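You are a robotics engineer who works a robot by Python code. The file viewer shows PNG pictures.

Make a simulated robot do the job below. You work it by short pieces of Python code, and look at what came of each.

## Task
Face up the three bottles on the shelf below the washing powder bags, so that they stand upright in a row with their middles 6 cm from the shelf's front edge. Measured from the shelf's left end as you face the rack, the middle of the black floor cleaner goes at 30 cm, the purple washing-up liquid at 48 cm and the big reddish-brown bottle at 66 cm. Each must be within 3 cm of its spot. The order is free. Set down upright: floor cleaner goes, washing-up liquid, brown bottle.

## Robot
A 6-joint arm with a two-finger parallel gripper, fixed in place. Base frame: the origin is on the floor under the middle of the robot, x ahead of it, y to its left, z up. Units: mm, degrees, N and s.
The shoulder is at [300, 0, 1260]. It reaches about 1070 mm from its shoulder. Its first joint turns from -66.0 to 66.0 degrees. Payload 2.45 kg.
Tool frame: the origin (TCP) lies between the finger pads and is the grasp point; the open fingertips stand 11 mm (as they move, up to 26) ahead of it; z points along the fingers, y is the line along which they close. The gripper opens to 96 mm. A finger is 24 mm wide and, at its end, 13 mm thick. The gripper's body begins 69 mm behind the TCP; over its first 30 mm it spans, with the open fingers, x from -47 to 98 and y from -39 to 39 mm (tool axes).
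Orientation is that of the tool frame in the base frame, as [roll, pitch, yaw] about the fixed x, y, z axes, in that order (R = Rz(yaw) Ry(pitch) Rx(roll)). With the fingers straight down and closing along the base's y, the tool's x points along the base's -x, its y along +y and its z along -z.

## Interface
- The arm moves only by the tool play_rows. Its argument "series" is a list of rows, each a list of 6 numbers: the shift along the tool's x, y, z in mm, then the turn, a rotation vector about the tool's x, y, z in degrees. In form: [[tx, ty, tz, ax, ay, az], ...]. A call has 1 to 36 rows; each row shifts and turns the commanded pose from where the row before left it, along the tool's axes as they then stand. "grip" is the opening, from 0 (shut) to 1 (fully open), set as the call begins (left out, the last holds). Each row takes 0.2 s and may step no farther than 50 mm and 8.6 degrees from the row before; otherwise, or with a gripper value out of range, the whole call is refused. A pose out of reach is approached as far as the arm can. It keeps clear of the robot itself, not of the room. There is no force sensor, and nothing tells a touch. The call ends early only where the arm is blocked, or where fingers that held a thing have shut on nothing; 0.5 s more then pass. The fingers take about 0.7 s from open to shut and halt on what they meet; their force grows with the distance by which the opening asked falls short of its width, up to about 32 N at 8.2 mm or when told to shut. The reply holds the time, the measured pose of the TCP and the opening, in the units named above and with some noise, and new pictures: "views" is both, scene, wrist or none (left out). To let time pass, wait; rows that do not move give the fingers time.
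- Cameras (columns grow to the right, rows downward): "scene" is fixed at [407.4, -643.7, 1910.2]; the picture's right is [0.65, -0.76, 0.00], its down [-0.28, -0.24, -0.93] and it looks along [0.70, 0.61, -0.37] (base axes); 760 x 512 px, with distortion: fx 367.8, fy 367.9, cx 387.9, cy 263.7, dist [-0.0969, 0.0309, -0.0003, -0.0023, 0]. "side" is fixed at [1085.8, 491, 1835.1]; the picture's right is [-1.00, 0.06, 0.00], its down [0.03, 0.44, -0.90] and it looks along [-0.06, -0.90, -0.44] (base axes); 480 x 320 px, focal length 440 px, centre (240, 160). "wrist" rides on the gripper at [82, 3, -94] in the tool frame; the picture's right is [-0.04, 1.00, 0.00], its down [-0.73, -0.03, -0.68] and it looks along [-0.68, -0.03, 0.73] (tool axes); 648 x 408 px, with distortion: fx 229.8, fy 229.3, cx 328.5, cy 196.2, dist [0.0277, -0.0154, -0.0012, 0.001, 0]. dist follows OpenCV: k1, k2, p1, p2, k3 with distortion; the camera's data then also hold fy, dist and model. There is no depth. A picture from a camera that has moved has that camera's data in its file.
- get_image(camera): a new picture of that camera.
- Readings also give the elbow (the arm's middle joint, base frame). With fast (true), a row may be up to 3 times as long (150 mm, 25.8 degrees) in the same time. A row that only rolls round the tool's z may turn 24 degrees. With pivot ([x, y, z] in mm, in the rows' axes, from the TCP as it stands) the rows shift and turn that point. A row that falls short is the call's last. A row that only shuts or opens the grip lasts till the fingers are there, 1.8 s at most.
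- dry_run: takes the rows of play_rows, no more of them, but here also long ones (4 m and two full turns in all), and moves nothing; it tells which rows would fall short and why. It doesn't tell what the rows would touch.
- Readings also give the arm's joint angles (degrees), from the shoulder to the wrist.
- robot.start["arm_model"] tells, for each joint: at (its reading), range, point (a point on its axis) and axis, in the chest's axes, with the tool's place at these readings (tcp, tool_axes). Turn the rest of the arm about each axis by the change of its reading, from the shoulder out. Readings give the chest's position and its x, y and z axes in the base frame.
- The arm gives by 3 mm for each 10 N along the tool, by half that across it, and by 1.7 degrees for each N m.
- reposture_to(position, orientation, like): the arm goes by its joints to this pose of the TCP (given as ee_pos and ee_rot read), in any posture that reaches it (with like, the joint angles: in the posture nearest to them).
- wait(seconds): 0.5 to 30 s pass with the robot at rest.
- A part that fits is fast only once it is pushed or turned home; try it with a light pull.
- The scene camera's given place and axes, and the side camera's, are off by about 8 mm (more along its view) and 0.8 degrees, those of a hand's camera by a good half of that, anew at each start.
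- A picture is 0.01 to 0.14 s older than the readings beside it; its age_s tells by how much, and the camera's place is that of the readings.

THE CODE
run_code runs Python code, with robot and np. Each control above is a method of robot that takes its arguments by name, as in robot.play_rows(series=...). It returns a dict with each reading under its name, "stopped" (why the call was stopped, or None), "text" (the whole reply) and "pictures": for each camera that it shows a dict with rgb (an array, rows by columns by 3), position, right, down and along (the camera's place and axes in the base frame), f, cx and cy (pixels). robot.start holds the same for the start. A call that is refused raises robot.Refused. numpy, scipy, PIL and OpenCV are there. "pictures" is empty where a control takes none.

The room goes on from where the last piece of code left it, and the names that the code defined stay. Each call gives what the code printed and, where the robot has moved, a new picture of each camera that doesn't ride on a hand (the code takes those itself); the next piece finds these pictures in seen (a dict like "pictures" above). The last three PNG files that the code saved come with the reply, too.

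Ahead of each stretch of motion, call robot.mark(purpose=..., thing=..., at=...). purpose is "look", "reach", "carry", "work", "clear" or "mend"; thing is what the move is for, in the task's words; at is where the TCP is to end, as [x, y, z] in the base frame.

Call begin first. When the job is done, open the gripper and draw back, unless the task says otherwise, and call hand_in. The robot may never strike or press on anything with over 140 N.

Request:
begin()

```text
The code runs in /workdir/runs/start0.
time_s: 0.0
ee_pos: [1019.3, 68.3, 884.0]
ee_rot: [-180.0, 0.0, -179.9]
opening: 96.0
joint angles: [-5.4, 45.6, 0.0, 69.5, 0.0, -115.0, 5.4]
elbow: [646.5, 31.7, 976.5]
chest position: [302.5, -0.5, 1259.5]
chest axes: [[1.0, 0.0, -0.0021], [0.0, 1.0, -0.0002], [0.0021, 0.0002, 1.0]]
at 0 s; pictures: scene, side
```

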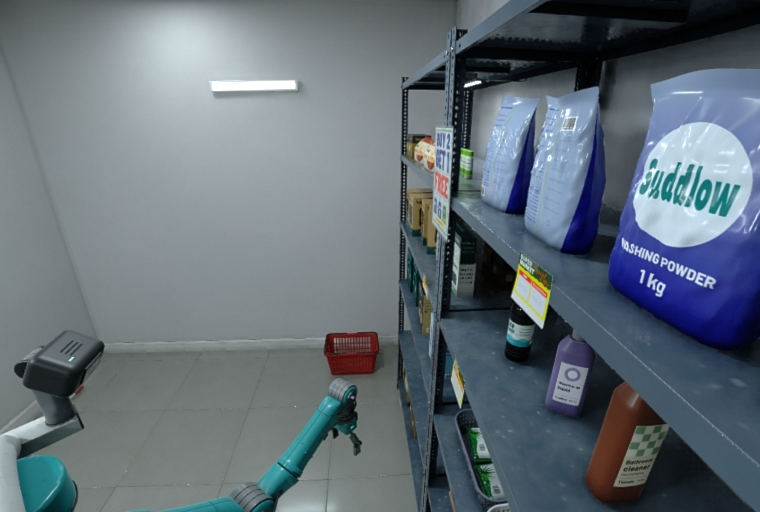

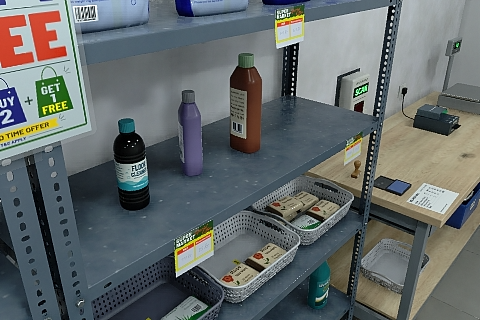

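```python
import cv2, json
from PIL import Image
s=robot.start
print(s.keys())
print(s['text'])
print(s['arm_model'])
for k,p in s['pictures'].items():
    print(k,{a:b for a,b in p.items() if a!='rgb'})
    Image.fromarray(p['rgb']).resize((p['rgb'].shape[1]*(2 if k=='scene' else 3),p['rgb'].shape[0]*(2 if k=='scene' else 3)),Image.LANCZOS).save(k+'0.png')
w=robot.get_image(camera='wrist')
p=w['pictures']['wrist']
print({a:b for a,b in p.items() if a!='rgb'})
Image.fromarray(p['rgb']).resize((1296,816),Image.LANCZOS).save('wrist0.png')
```

```text
dict_keys(['stopped', 'text', 'time_s', 'ee_pos', 'ee_rot', 'opening', 'joint angles', 'elbow', 'chest position', 'chest axes', 'pictures', 'arm_model'])
time_s: 0.0
ee_pos: [1019.3, 68.3, 884.0]
ee_rot: [-180.0, 0.0, -179.9]
opening: 96.0
joint angles: [-5.4, 45.6, 0.0, 69.5, 0.0, -115.0, 5.4]
elbow: [646.5, 31.7, 976.5]
chest position: [302.5, -0.5, 1259.5]
chest axes: [[1.0, 0.0, -0.0021], [0.0, 1.0, -0.0002], [0.0021, 0.0002, 1.0]]
{'at': [-5.36, 45.57, 0.0, 69.47, -0.01, -114.99, 5.36], 'range': [[-64.0, 64.0], [-84.0, 124.0], [0.0, 0.0], [2.0, 147.0], [-164.0, 164.0], [-115.0, 115.0], [-172.0, 172.0]], 'point': [[-2.8, -0.3, 101.0], [-2.6, -0.3, 1.0], [92.6, 8.7, -92.3], [343.2, 32.2, -280.6], [474.4, 44.5, -264.1], [716.3, 67.2, -149.9], [716.5, 67.2, -219.9]], 'axis': [[0.0021, 0.0002, -1.0], [0.0935, -0.9956, 0.0], [0.0, 0.0, 0.0], [0.0935, -0.9956, 0.0], [0.9011, 0.0846, 0.4252], [0.0934, -0.9956, 0.0001], [0.0031, 0.0001, -1.0]], 'slides': [False, False, False, False, False, False, False], 'tcp': [717.0, 67.2, -371.5], 'tool_axes': [[-1.0, 0.0001, -0.0031], [0.0001, 1.0, 0.0001], [0.0031, 0.0001, -1.0]]}
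scene {'position': array([ 407.4, -643.7, 1910.2]), 'right': array([ 0.6523, -0.758 ,  0.    ]), 'down': array([-0.2788, -0.2399, -0.9299]), 'along': array([ 0.7048,  0.6066, -0.3678]), 'f': 367.8, 'cx': 387.9, 'cy': 263.7, 'fy': 367.9, 'dist': array([-0.0969,  0.0309, -0.0003, -0.0023,  0.    ]), 'model': 'radial', 'age_s': 0.115}
wrist {'position': array([938.6,  71.4, 975.9]), 'right': array([ 4.030e-02,  9.992e-01, -3.000e-04]), 'down': array([ 0.7353, -0.0294,  0.6771]), 'along': array([ 0.6765, -0.0275, -0.7359]), 'f': 229.8, 'cx': 328.5, 'cy': 196.2, 'fy': 229.3, 'dist': array([ 0.0277, -0.0154, -0.0012,  0.001 ,  0.    ]), 'model': 'radial', 'age_s': 0.11}
side {'position': array([1085.8,  491. , 1835.1]), 'right': array([-0.9981,  0.0616,  0.    ]), 'down': array([ 0.027 ,  0.4384, -0.8984]), 'along': array([-0.0553, -0.8967, -0.4392]), 'f': 439.6, 'cx': 240.0, 'cy': 160.0, 'age_s': 0.123}
{'position': array([938.6,  71.4, 975.9]), 'right': array([ 4.030e-02,  9.992e-01, -3.000e-04]), 'down': array([ 0.7353, -0.0294,  0.6771]), 'along': array([ 0.6765, -0.0275, -0.7359]), 'f': 229.8, 'cx': 328.5, 'cy': 196.2, 'fy': 229.3, 'dist': array([ 0.0277, -0.0154, -0.0012,  0.001 ,  0.    ]), 'model': 'radial', 'age_s': 0.11}
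at 0 s; pictures: scene0.png, side0.png, wrist0.png
```

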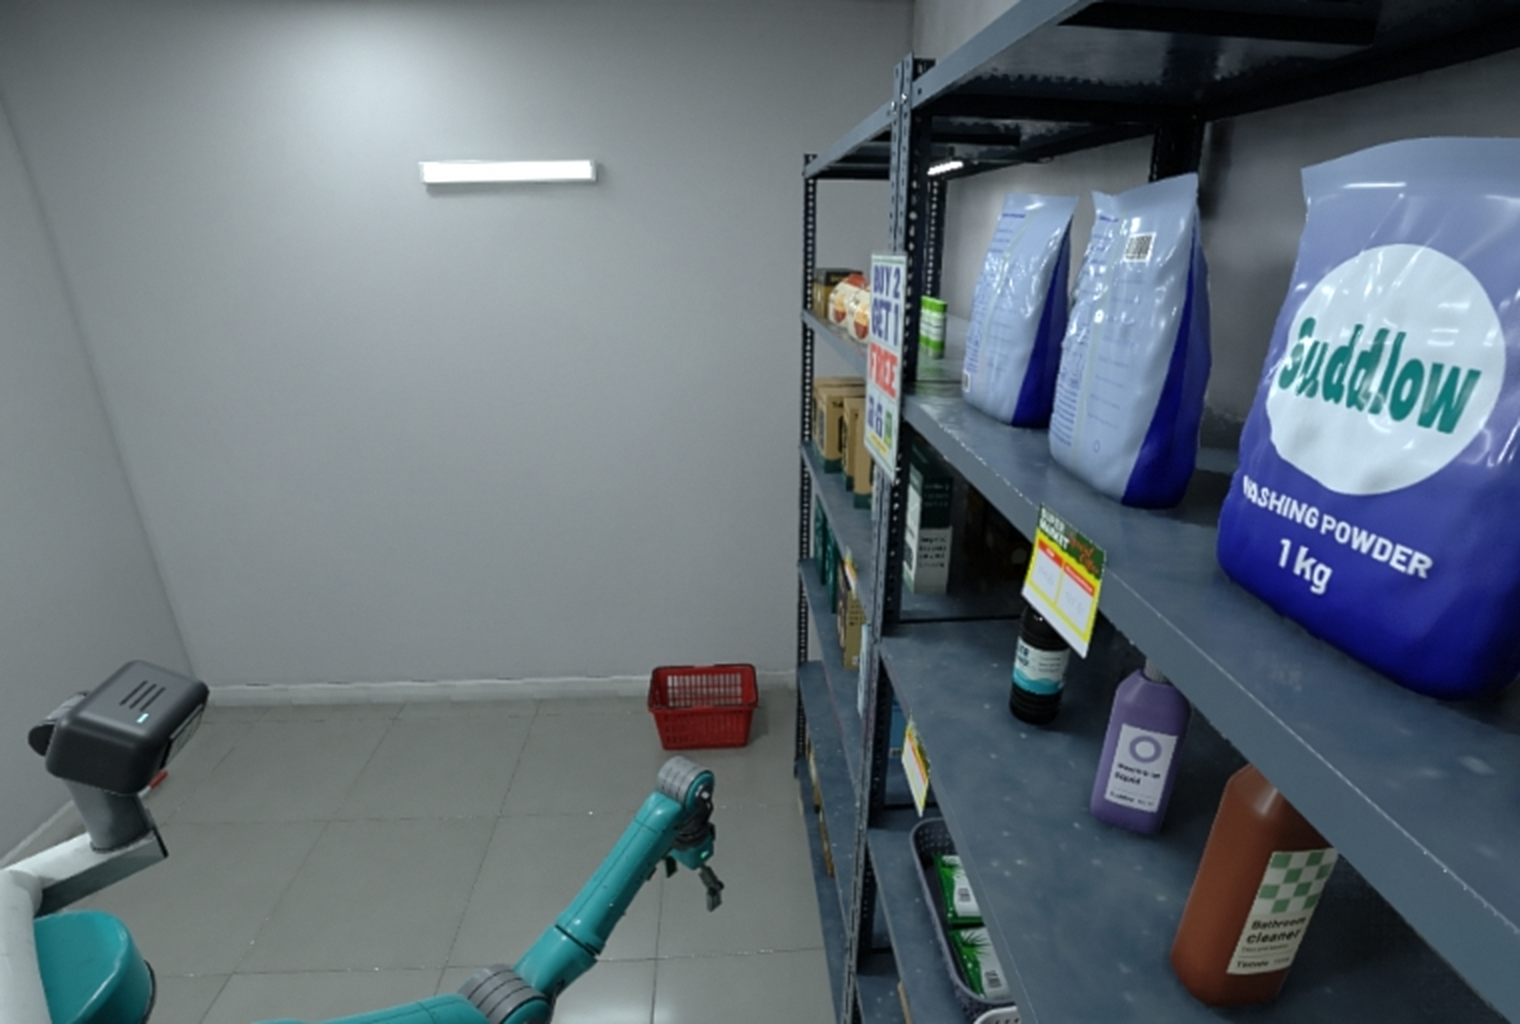

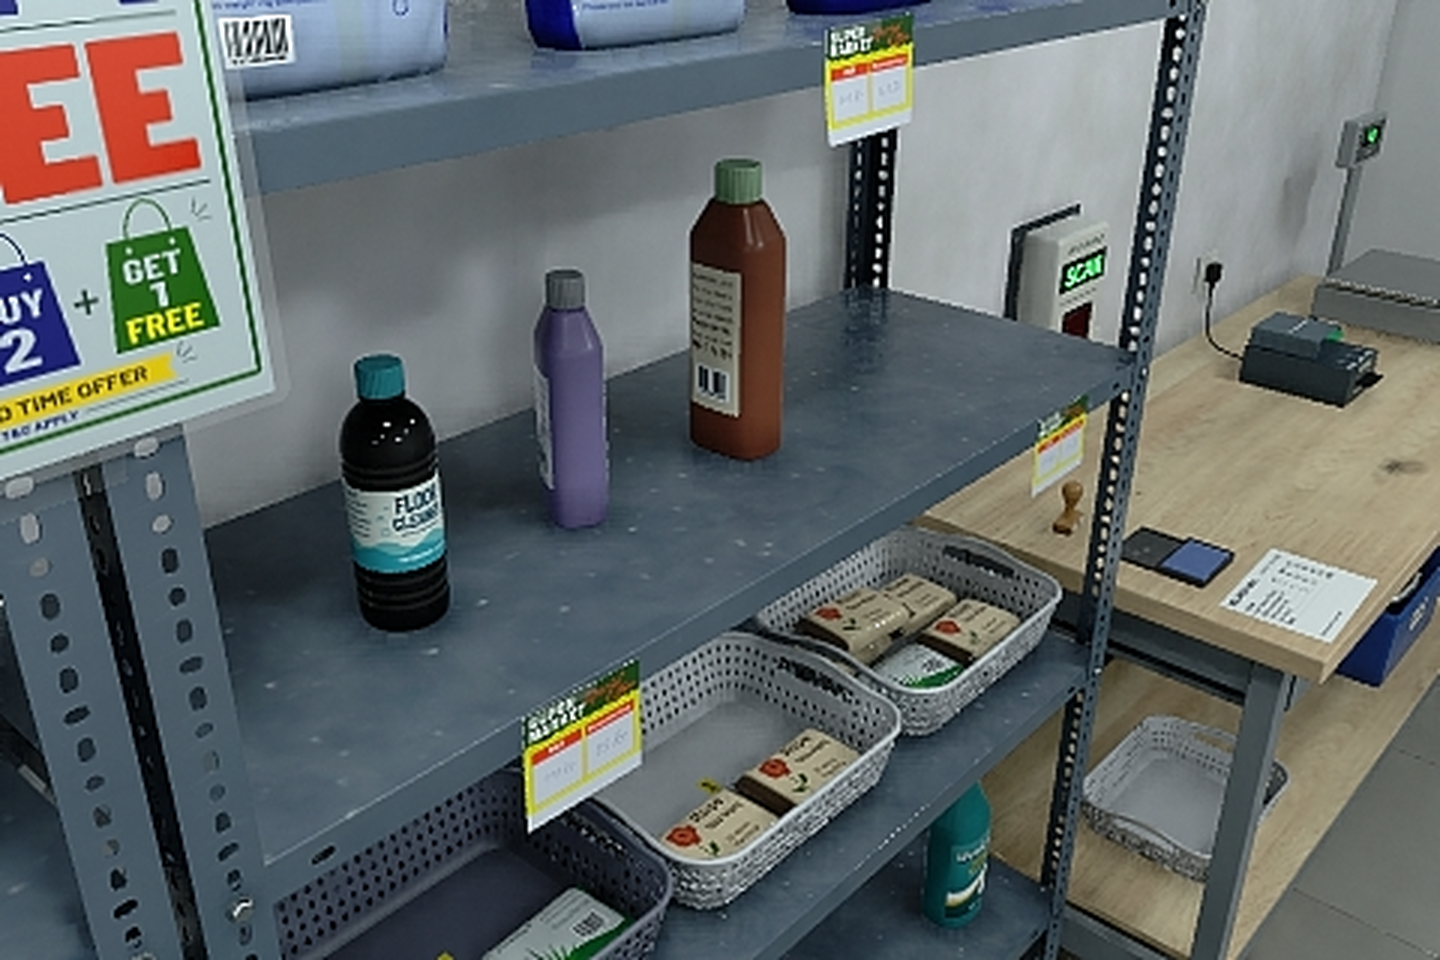

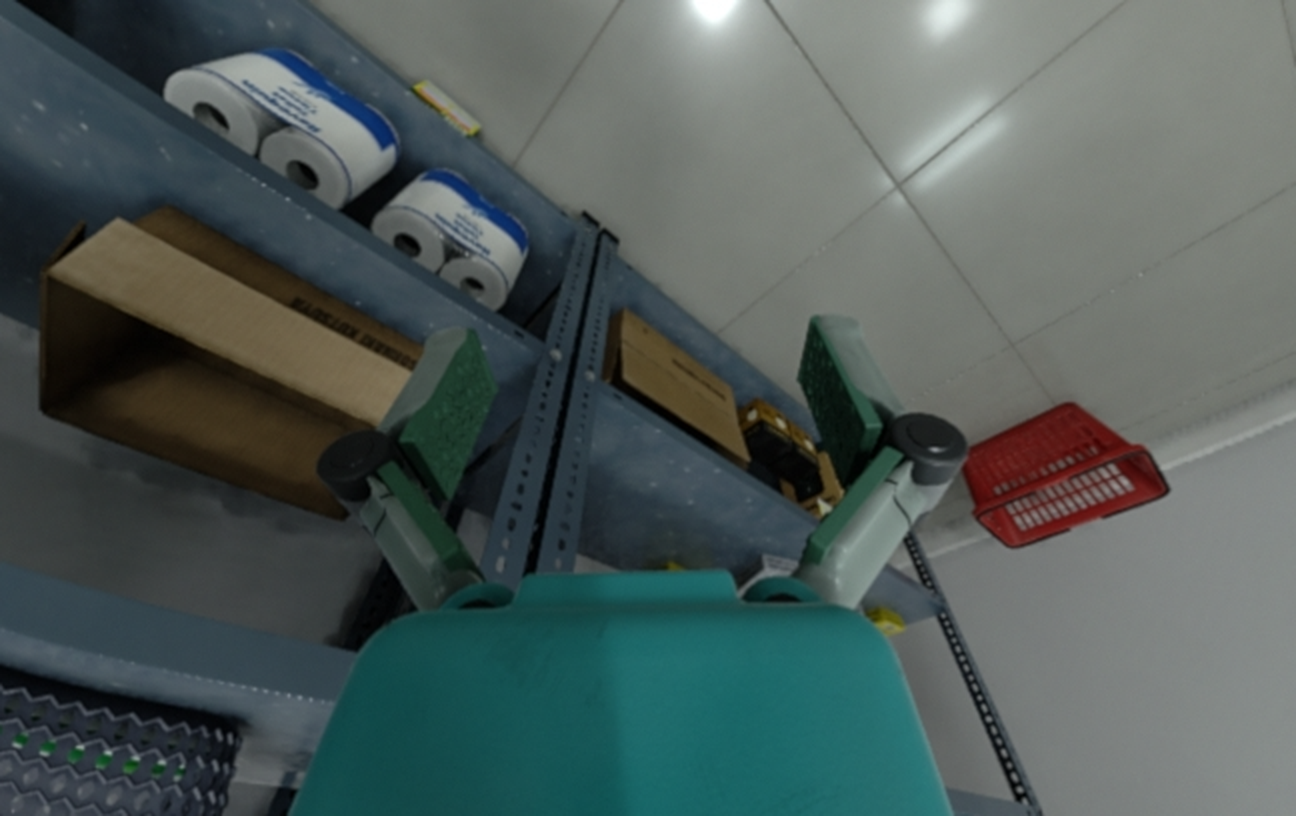

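```python
from scipy.spatial.transform import Rotation as Rot
from PIL import ImageDraw
def avg(cam,n=6):
    ps=[robot.get_image(camera=cam)['pictures'][cam] for _ in range(n)]
    p=dict(ps[-1]); p['rgb']=np.mean([q['rgb'].astype(float) for q in ps],0).round().astype(np.uint8)
    for k in ['position','right','down','along']:
        p[k]=np.mean([q[k] for q in ps],0)
    return p
def KD(p):
    K=np.array([[p['f'],0,p['cx']],[0,p.get('fy',p['f']),p['cy']],[0,0,1.]])
    return K,np.array(p.get('dist',np.zeros(5)),float)
def RC(p): return np.array([p['right'],p['down'],p['along']],float)
def ray(p,uv):
    K,D=KD(p)
    x=cv2.undistortPointsIter(np.array([[uv]],float),K,D,None,None,(3,100,1e-9))[0,0]
    d=RC(p).T@np.array([x[0],x[1],1.]); return np.array(p['position'],float),d/np.linalg.norm(d)
def proj(p,P):
    K,D=KD(p); P=np.atleast_2d(np.array(P,float))
    c=(P-p['position'])@RC(p).T
    return cv2.projectPoints(c,np.zeros(3),np.zeros(3),K,D)[0][:,0]
def tri(*obs):
    A=np.zeros((3,3));b=np.zeros(3);rs=[]
    for p,uv in obs:
        o,d=ray(p,uv);M=np.eye(3)-np.outer(d,d);A+=M;b+=M@o;rs.append((o,M))
    X=np.linalg.solve(A,b);return X,[round(np.linalg.norm(M@(X-o)),1) for o,M in rs]
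def onz(p,uv,z):
    o,d=ray(p,uv);return o+d*(z-o[2])/d[2]
def crop(p,box,sc,name,pts=None,gam=0.75,step=10,lines=None):
    x0,y0,x1,y1=box
    im=(255*(p['rgb'][y0:y1,x0:x1]/255.)**gam).astype(np.uint8)
    im=Image.fromarray(im).resize(((x1-x0)*sc,(y1-y0)*sc),Image.BICUBIC)
    d=ImageDraw.Draw(im)
    T=lambda u,v:((u-x0+.5)*sc,(v-y0+.5)*sc)
    for x in range(-(-x0//step)*step,x1,step):
        X=T(x,0)[0];d.line([X,0,X,8],fill='yellow');d.text((X+2,8),str(x),fill='yellow')
    for y in range(-(-y0//step)*step,y1,step):
        Y=T(0,y)[1];d.line([0,Y,8,Y],fill='yellow');d.text((10,Y-5),str(y),fill='yellow')
    if pts is not None:
        for u,v in pts:
            X,Y=T(u,v);d.ellipse([X-2,Y-2,X+2,Y+2],fill='red')
    if lines is not None:
        for l in lines:
            d.line([T(u,v) for u,v in l],fill='lime',width=1)
    im.save(name)
np.set_printoptions(precision=1,suppress=True)
SC0=avg('scene');SD0=avg('side');W0=avg('wrist')
crop(SC0,(410,270,700,512),5,'a.png')
crop(SD0,(40,100,260,320),6,'b.png')
crop(SD0,(210,0,420,200),6,'c.png')
```

```text
at 0 s; pictures: a.png, b.png, c.png
```

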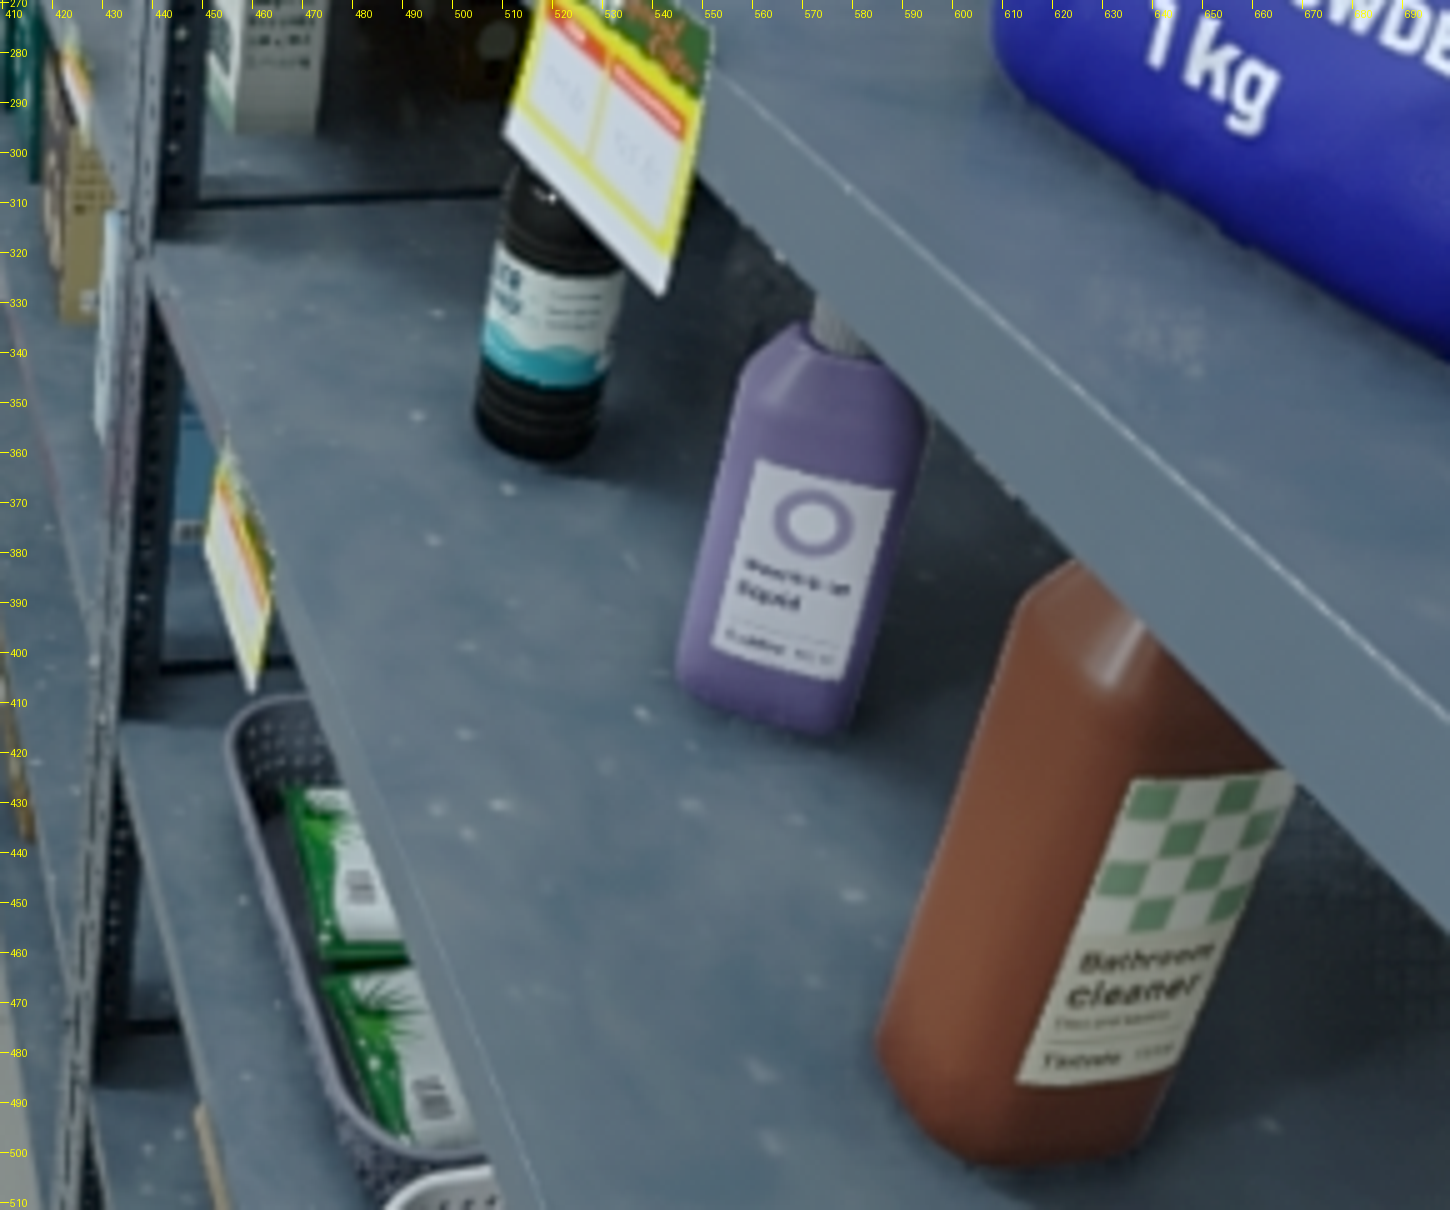

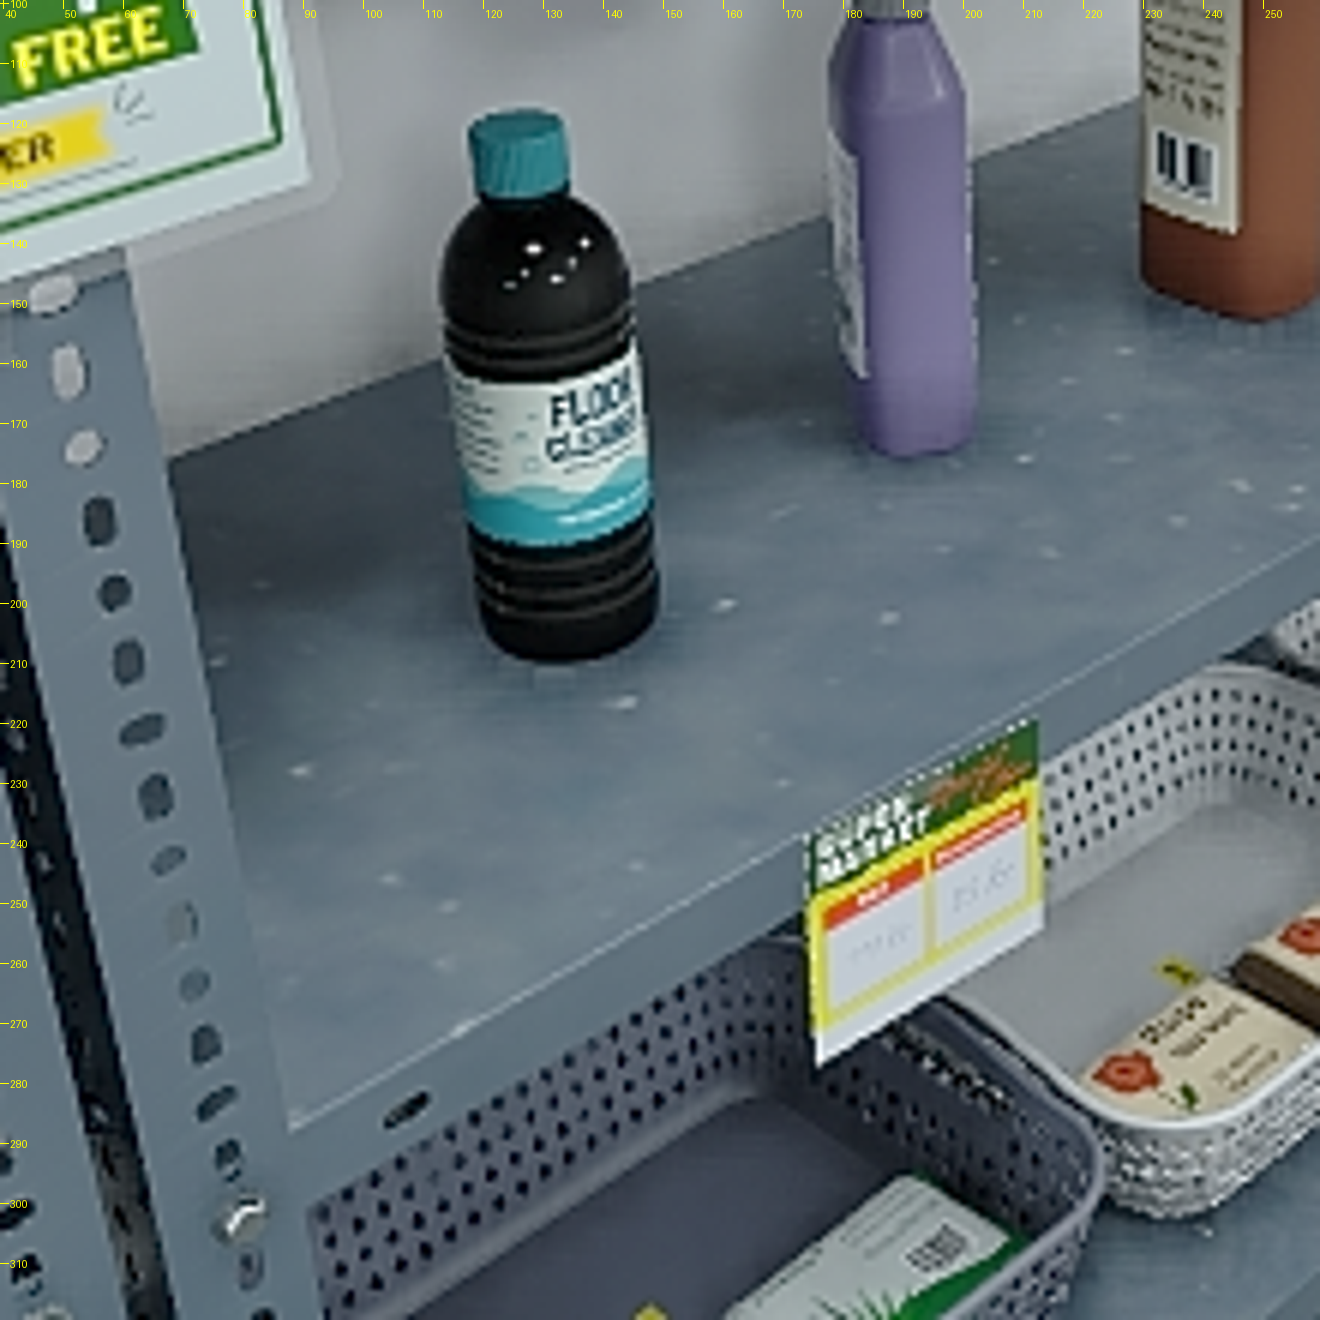

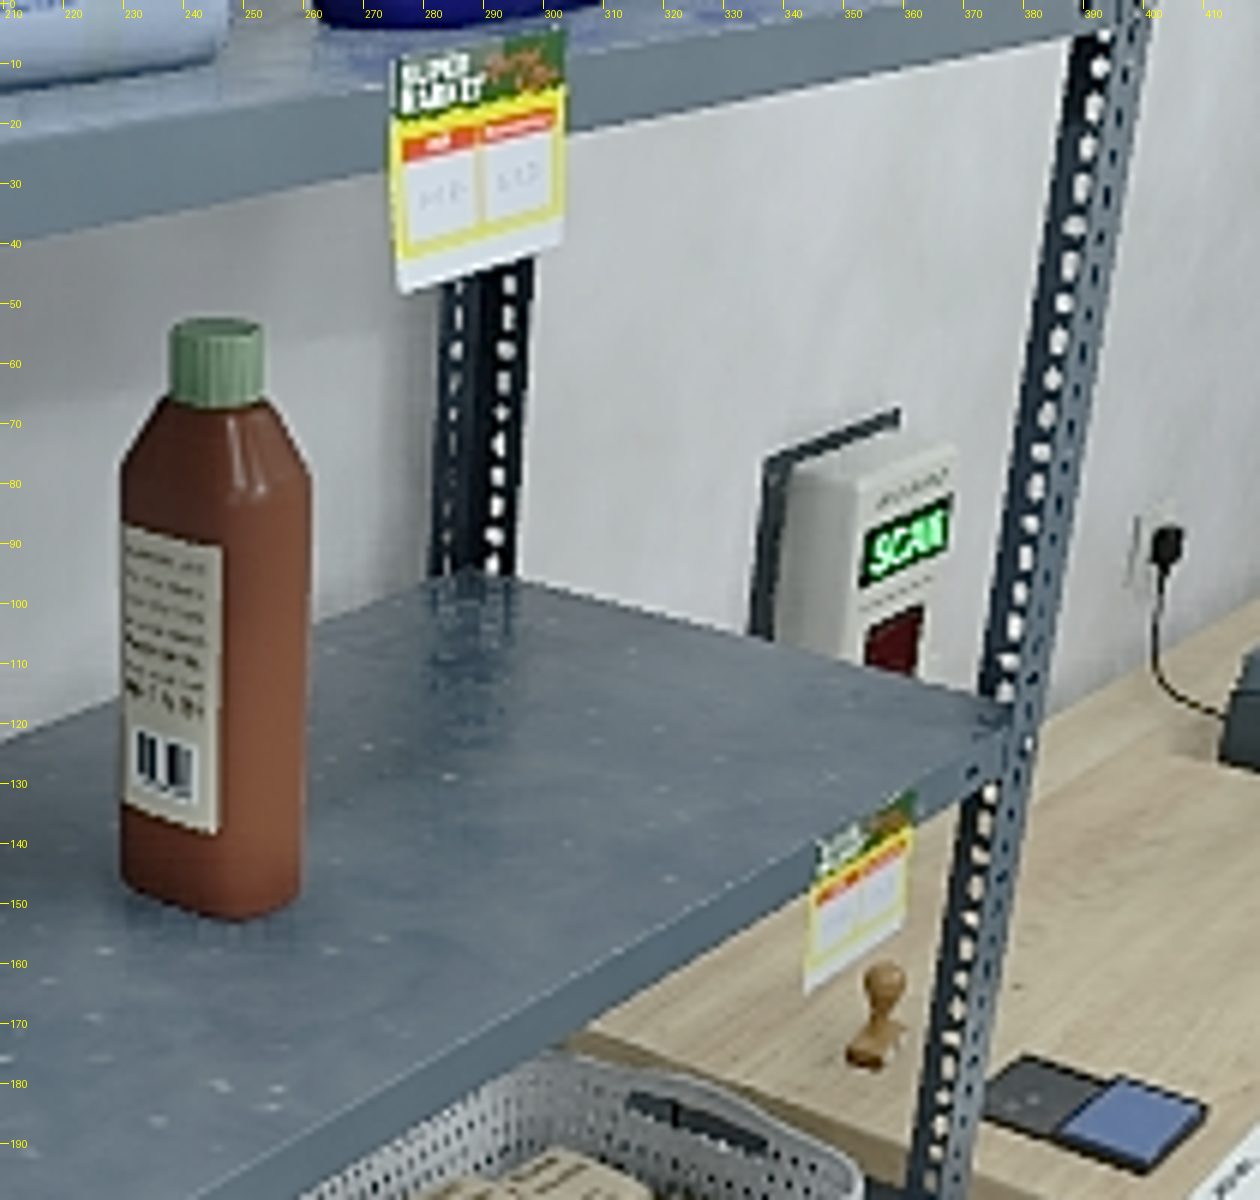

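```python
cor={'tagTL':((454.5,357),(173.8,238.5)),'tagTR':((464.5,381),(212.5,219.3)),'tagBR':((460,408),(213.5,254)),'tagBL':((450.3,380),(175.7,277.2)),
'uBL':((510,296),(276,48.5)),'uBR':((542,329),(303,40)),'uTL':((521,251),(274.8,9.3)),'uTR':((552,275),(304,4)),
's1':((511,367),(160.3,200)),'s2':((493,352.5),(143.5,216.5)),'s3':((496,377.3),(187.7,202.3)),'s4':((538,412),(210,175.7)),'s5':((509,430.3),(246.3,180.3)),'s6':((580,448.5),(227,158)),'s7':((496.7,332),(89.5,228)),'s8':((503,436),(255.5,180.7)),'s9':((497,431),(254.5,183.7)),'corner':((440,322),(87.7,287.5))}
for k,(a,b) in cor.items(): print(k,*tri((SC0,a),(SD0,b)))
crop(SC0,(400,10,620,280),5,'a.png')
crop(SC0,(290,360,400,470),10,'b.png')
crop(SD0,(0,130,130,320),7,'c.png')
```

```text
tagTL [1169.8 -236.5 1303.1] [np.float64(5.7), np.float64(5.7)]
tagTR [1094.9 -308.4 1301.3] [np.float64(1.6), np.float64(1.6)]
tagBR [1094.7 -304.7 1210.6] [np.float64(2.1), np.float64(2.1)]
tagBL [1172.6 -226.8 1214.5] [np.float64(3.4), np.float64(3.4)]
uBL [ 951.5 -444.1 1637.9] [np.float64(0.2), np.float64(0.2)]
uBR [ 878.6 -523.6 1639.7] [np.float64(0.1), np.float64(0.1)]
uTL [ 956.3 -450.  1717. ] [np.float64(0.4), np.float64(0.4)]
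uTR [ 882.2 -522.4 1719.2] [np.float64(1.2), np.float64(1.2)]
s1 [1213.1 -380.1 1310.2] [np.float64(2.3), np.float64(2.3)]
s2 [1242.2 -313.7 1310.5] [np.float64(2.1), np.float64(2.1)]
s3 [1150.1 -367.6 1309.4] [np.float64(2.3), np.float64(2.3)]
s4 [1099.7 -495.6 1308. ] [np.float64(2.2), np.float64(2.2)]
s5 [1009.2 -466.6 1307.4] [np.float64(2.5), np.float64(2.5)]
s6 [1053.4 -600.1 1306.6] [np.float64(1.5), np.float64(1.5)]
s7 [1346.5 -275.1 1311.8] [np.float64(2.3), np.float64(2.3)]
s8 [ 986.6 -463.4 1307.4] [np.float64(2.4), np.float64(2.4)]
s9 [ 990.6 -447.6 1307.8] [np.float64(2.3), np.float64(2.3)]
corner [1305.  -100.9 1304.1] [np.float64(7.6), np.float64(7.6)]
at 0 s; pictures: a.png, b.png, c.png
```

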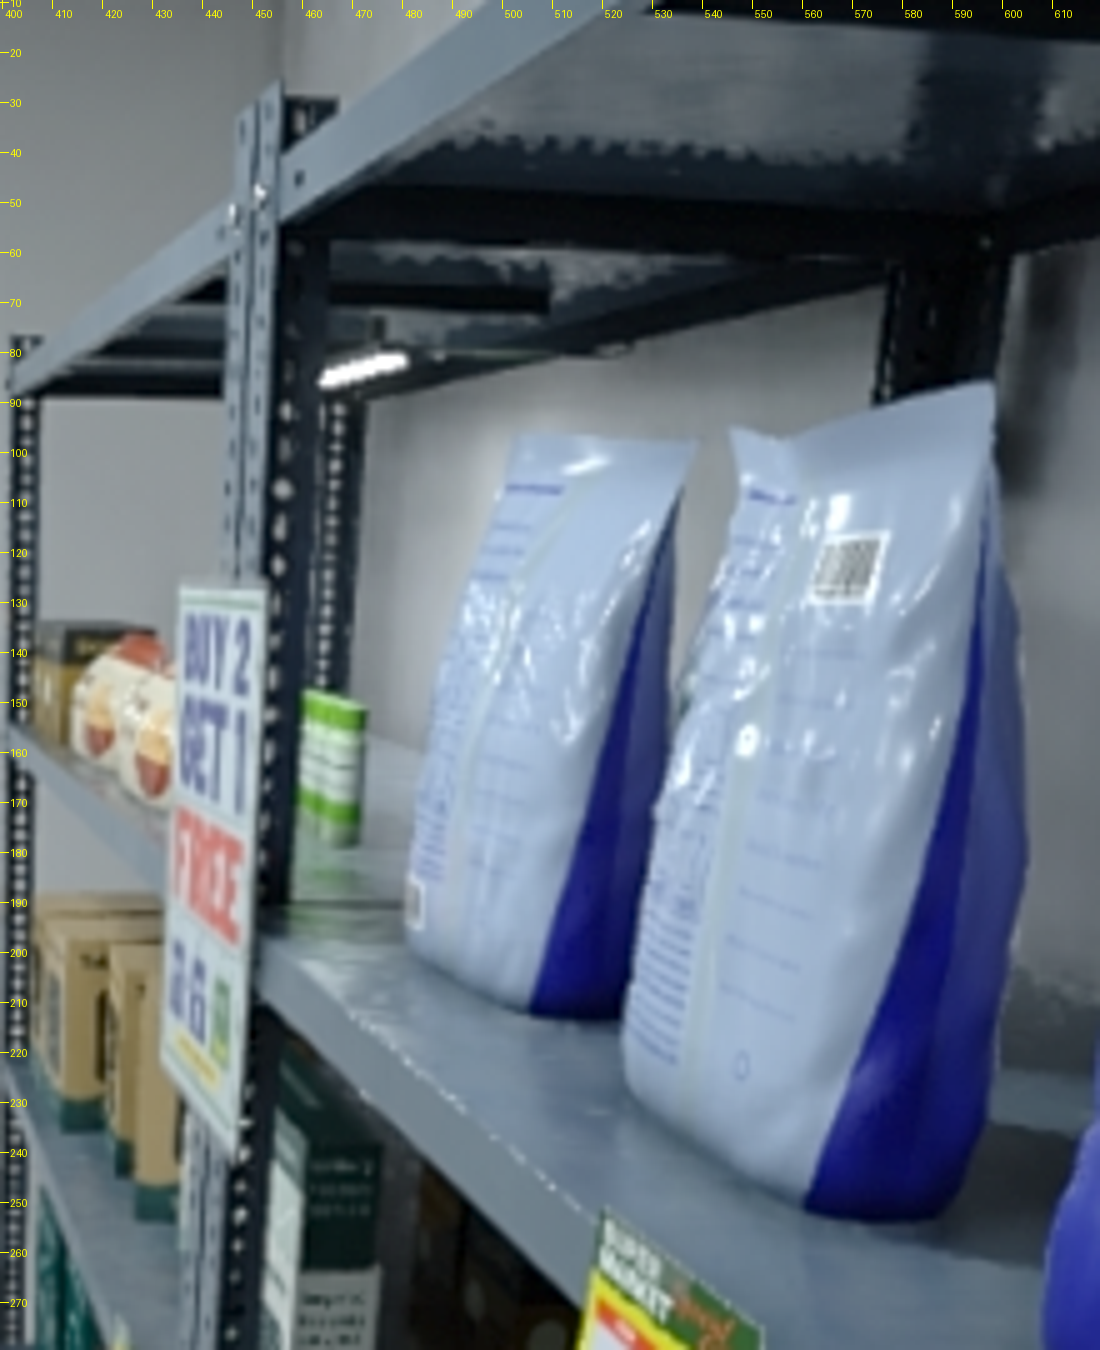

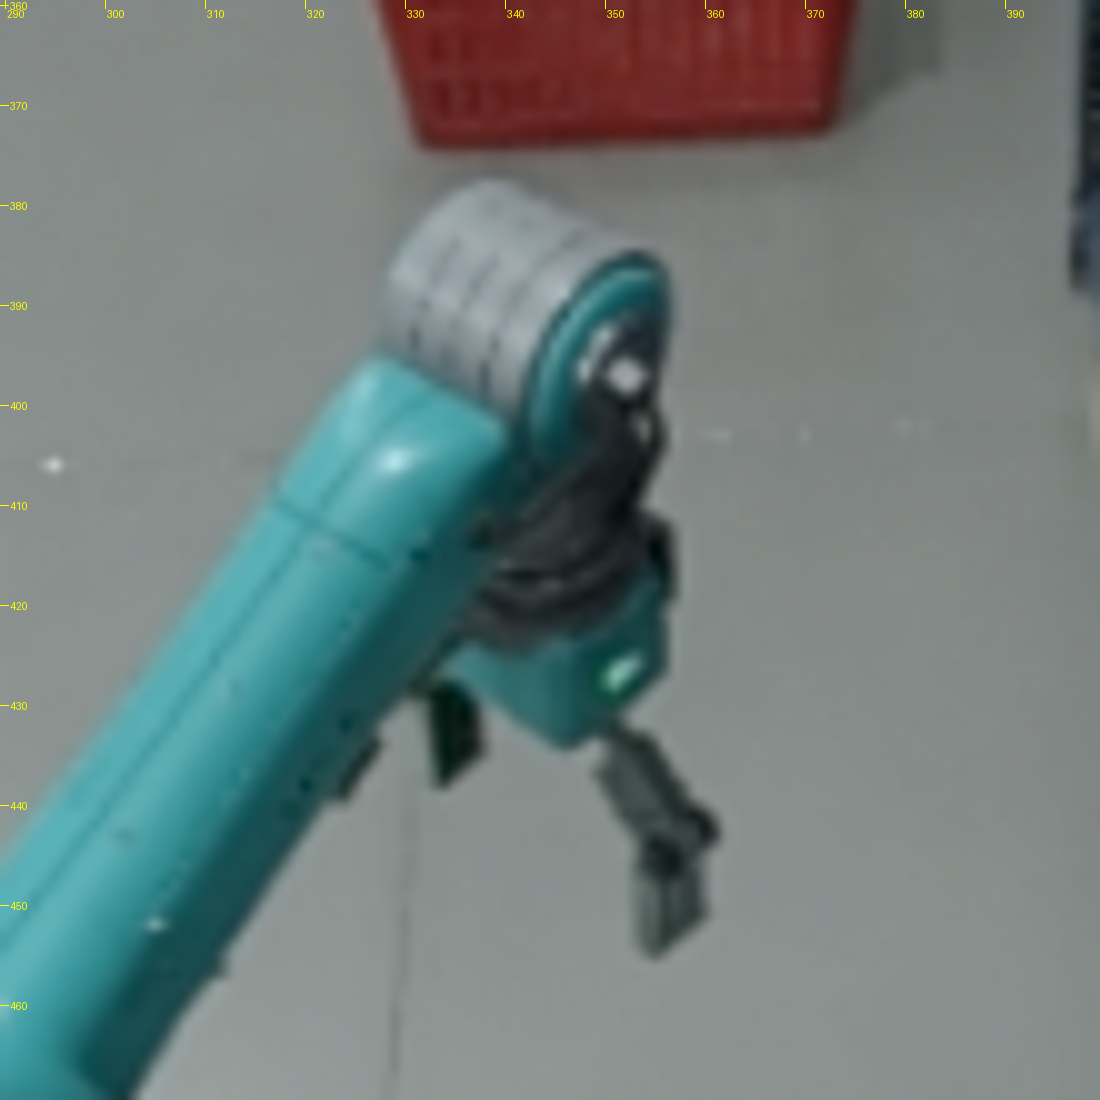

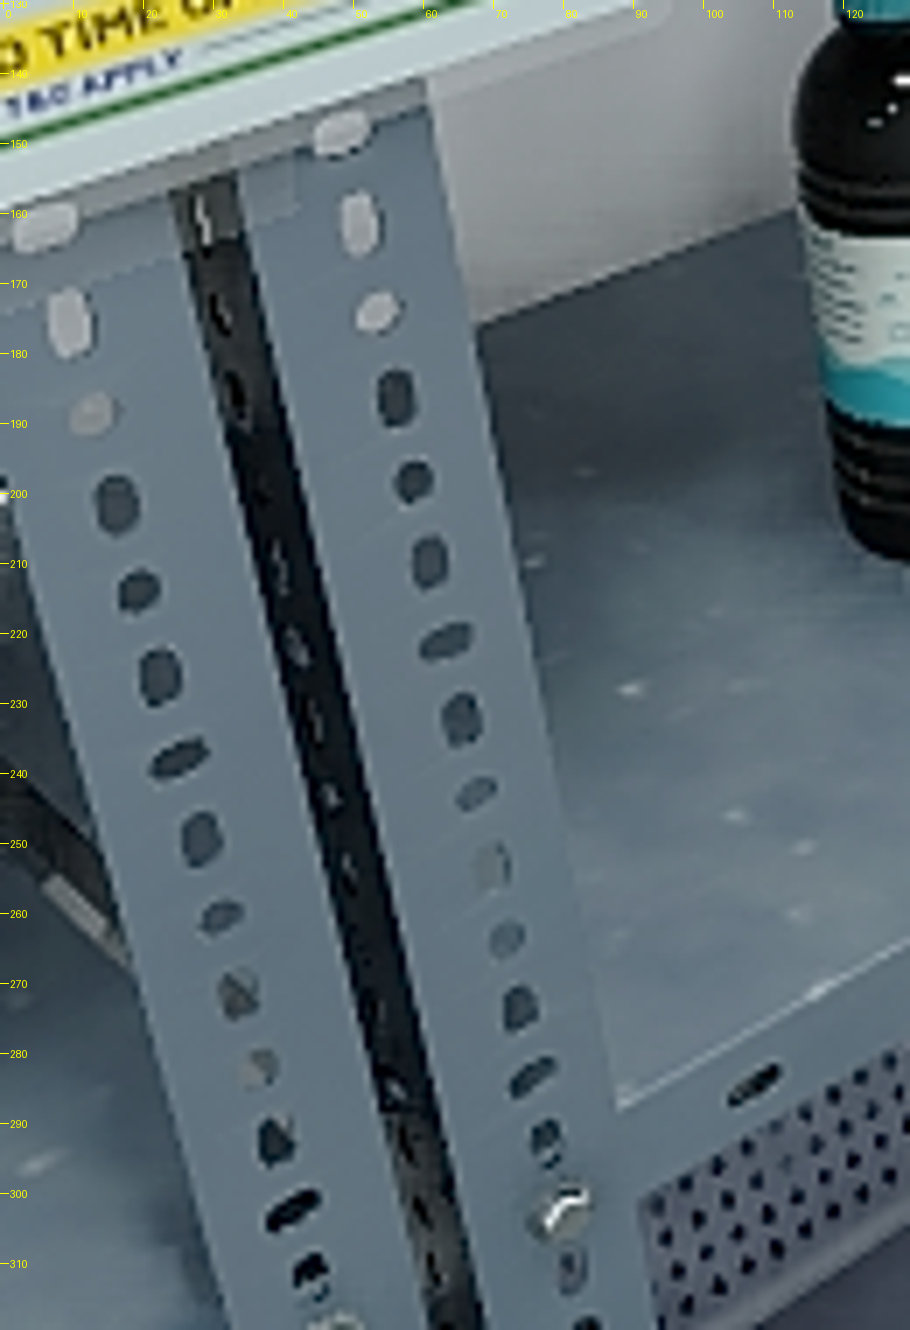

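```python
ZS=1308.5
for nm,p,pts in [('side',SD0,[(87.7,287.5),(116,271),(173,239.5),(258,189.5),(300,166),(343,141),(376,121.5),(380,119.5),(288,94),(67.5,176),(210,123)]),('scene',SC0,[(440,322),(475,416),(505,484),(518,511),(450,311),(510,308.7)])]:
    for q in pts: print(nm,q,onz(p,q,ZS))
print(proj(SC0,[[1019.3,68.3-48-6,873],[1019.3,68.3+48+6,873],[1019.3-12,68.3+48,873],[1019.3-12,68.3-58,873],[1019,68,1109.6]]))
def topview(p,O,u,n,z,srange=(-100,1300),drange=(-100,500),sc=1):
    S,Dp=np.meshgrid(np.arange(srange[0],srange[1],1/sc),np.arange(drange[1],drange[0],-1/sc))
    P=O[None,None,:]+S[...,None]*u+Dp[...,None]*n;P[...,2]=z
    uv=proj(p,P.reshape(-1,3)).reshape(S.shape+(2,)).astype(np.float32)
    im=cv2.remap(p['rgb'],uv[...,0],uv[...,1],cv2.INTER_CUBIC)
    im=(255*(im/255.)**.7).astype(np.uint8)
    im=Image.fromarray(im);d=ImageDraw.Draw(im)
    for s_ in range(-(-srange[0]//100)*100,srange[1],100):
        for d_ in range(-(-drange[0]//100)*100,drange[1],100):
            x=(s_-srange[0])*sc;y=(drange[1]-d_)*sc
            d.line([x-5,y,x+5,y],fill='yellow');d.line([x,y-5,x,y+5],fill='yellow');d.text((x+3,y+2),f'{s_},{d_}',fill='yellow')
    return im
O=np.array([1332,-72,ZS]);u=np.array([-.7071,-.7071,0]);n=np.array([.7071,-.7071,0])
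a=topview(SD0,O,u,n,ZS);b=topview(SC0,O,u,n,ZS)
Image.fromarray(np.vstack([a,b])).save('a.png')
```

```text
side (87.7, 287.5) [1310.3 -104.2 1308.5]
side (116, 271) [1270.1 -144.2 1308.5]
side (173, 239.5) [1174.8 -232.6 1308.5]
side (258, 189.5) [ 986.3 -420.7 1308.5]
side (300, 166) [ 862.8 -538.2 1308.5]
side (343, 141) [ 703.9 -694.4 1308.5]
side (376, 121.5) [ 550.5 -847.  1308.5]
side (380, 119.5) [ 530.8 -864.5 1308.5]
side (288, 94) [  794.5 -1162.9  1308.5]
side (67.5, 176) [1462.2 -518.8 1308.5]
side (210, 123) [1101.1 -867.3 1308.5]
scene (440, 322) [1286.  -106.8 1308.5]
scene (475, 416) [ 995.9 -390.3 1308.5]
scene (505, 484) [ 881.4 -514.8 1308.5]
scene (518, 511) [ 847.6 -554.3 1308.5]
scene (450, 311) [1368.6  -92.7 1308.5]
scene (510, 308.7) [1515.7 -243.3 1308.5]
[[358.2 452. ]
 [336.6 435.6]
 [335.2 438.4]
 [356.5 454.8]
 [343.7 390.3]]
at 0 s; pictures: a.png
```

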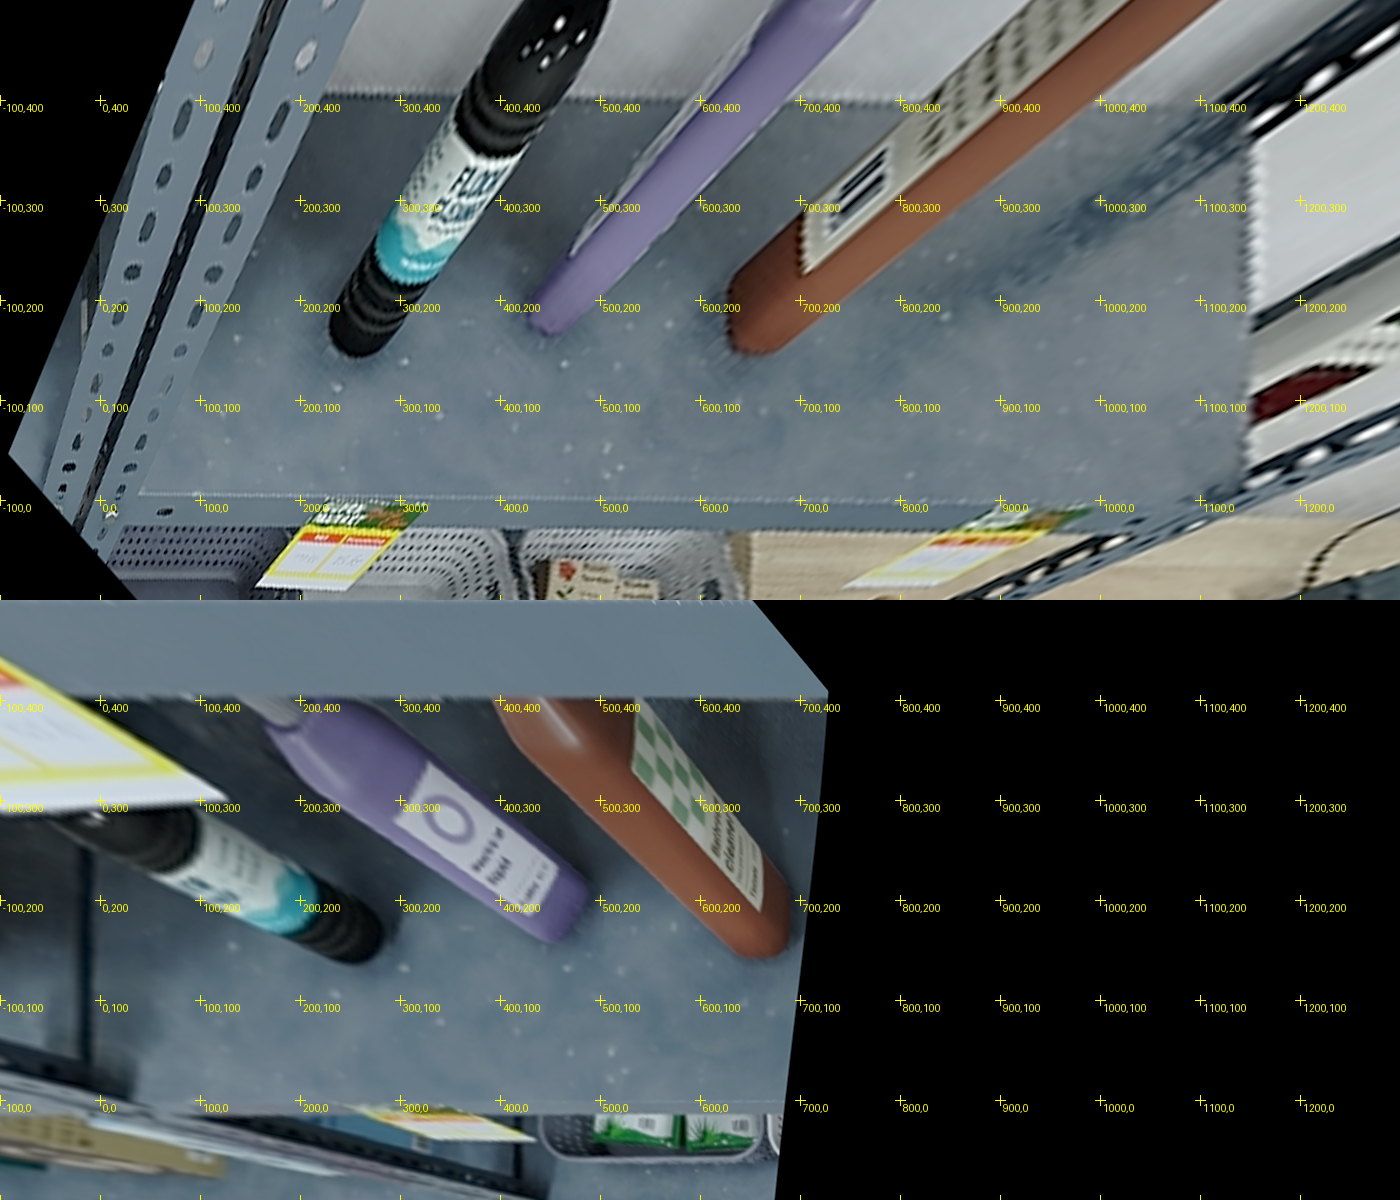

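```python
def sd(P): 
    P=np.array(P,float)-O; return np.array([P@u,P@n,P[2]])
def W(s_,d_,h): return O+s_*u+d_*n+np.array([0,0,h])
def hd(p,a,b,h):
    A=sd(onz(p,a,ZS+h));B=sd(onz(p,b,ZS+h));v=B-A
    print(A,B,'len',np.linalg.norm(v).round(1),'ang',np.degrees(np.arctan2(v[0],v[1])).round(1))
hd(SC0,(561,361.5),(588.3,367.7),135);hd(SC0,(552,398.7),(577.7,405.5),35)
hd(SC0,(636,425.5),(667,423.5),170);hd(SC0,(612.7,486),(644,483),42)
hd(SD0,(246.3,90.5),(229.8,86.5),170);hd(SD0,(245.5,138.5),(229.5,133.5),42)
crop(SD0,(160,40,280,185),9,'a.png',step=5)
crop(SC0,(535,320,615,425),12,'b.png',step=5)
crop(SC0,(575,372,685,512),9,'c.png',step=5)
```

```text
[465.5 159.9 135. ] [492.1 206.8 135. ] len 53.9 ang 29.6
[465.6 159.3  35. ] [492.6 205.8  35. ] len 53.7 ang 30.1
[680.1 166.2 170. ] [682.6 219.  170. ] len 52.8 ang 2.7
[686.9 157.8  42. ] [688.4 215.2  42. ] len 57.4 ang 1.4
[657.6 184.1 170. ] [655.6 243.4 170. ] len 59.4 ang -2.0
[631.2 163.2  42. ] [628.3 221.2  42. ] len 58.1 ang -2.9
at 0 s; pictures: a.png, b.png, c.png
```

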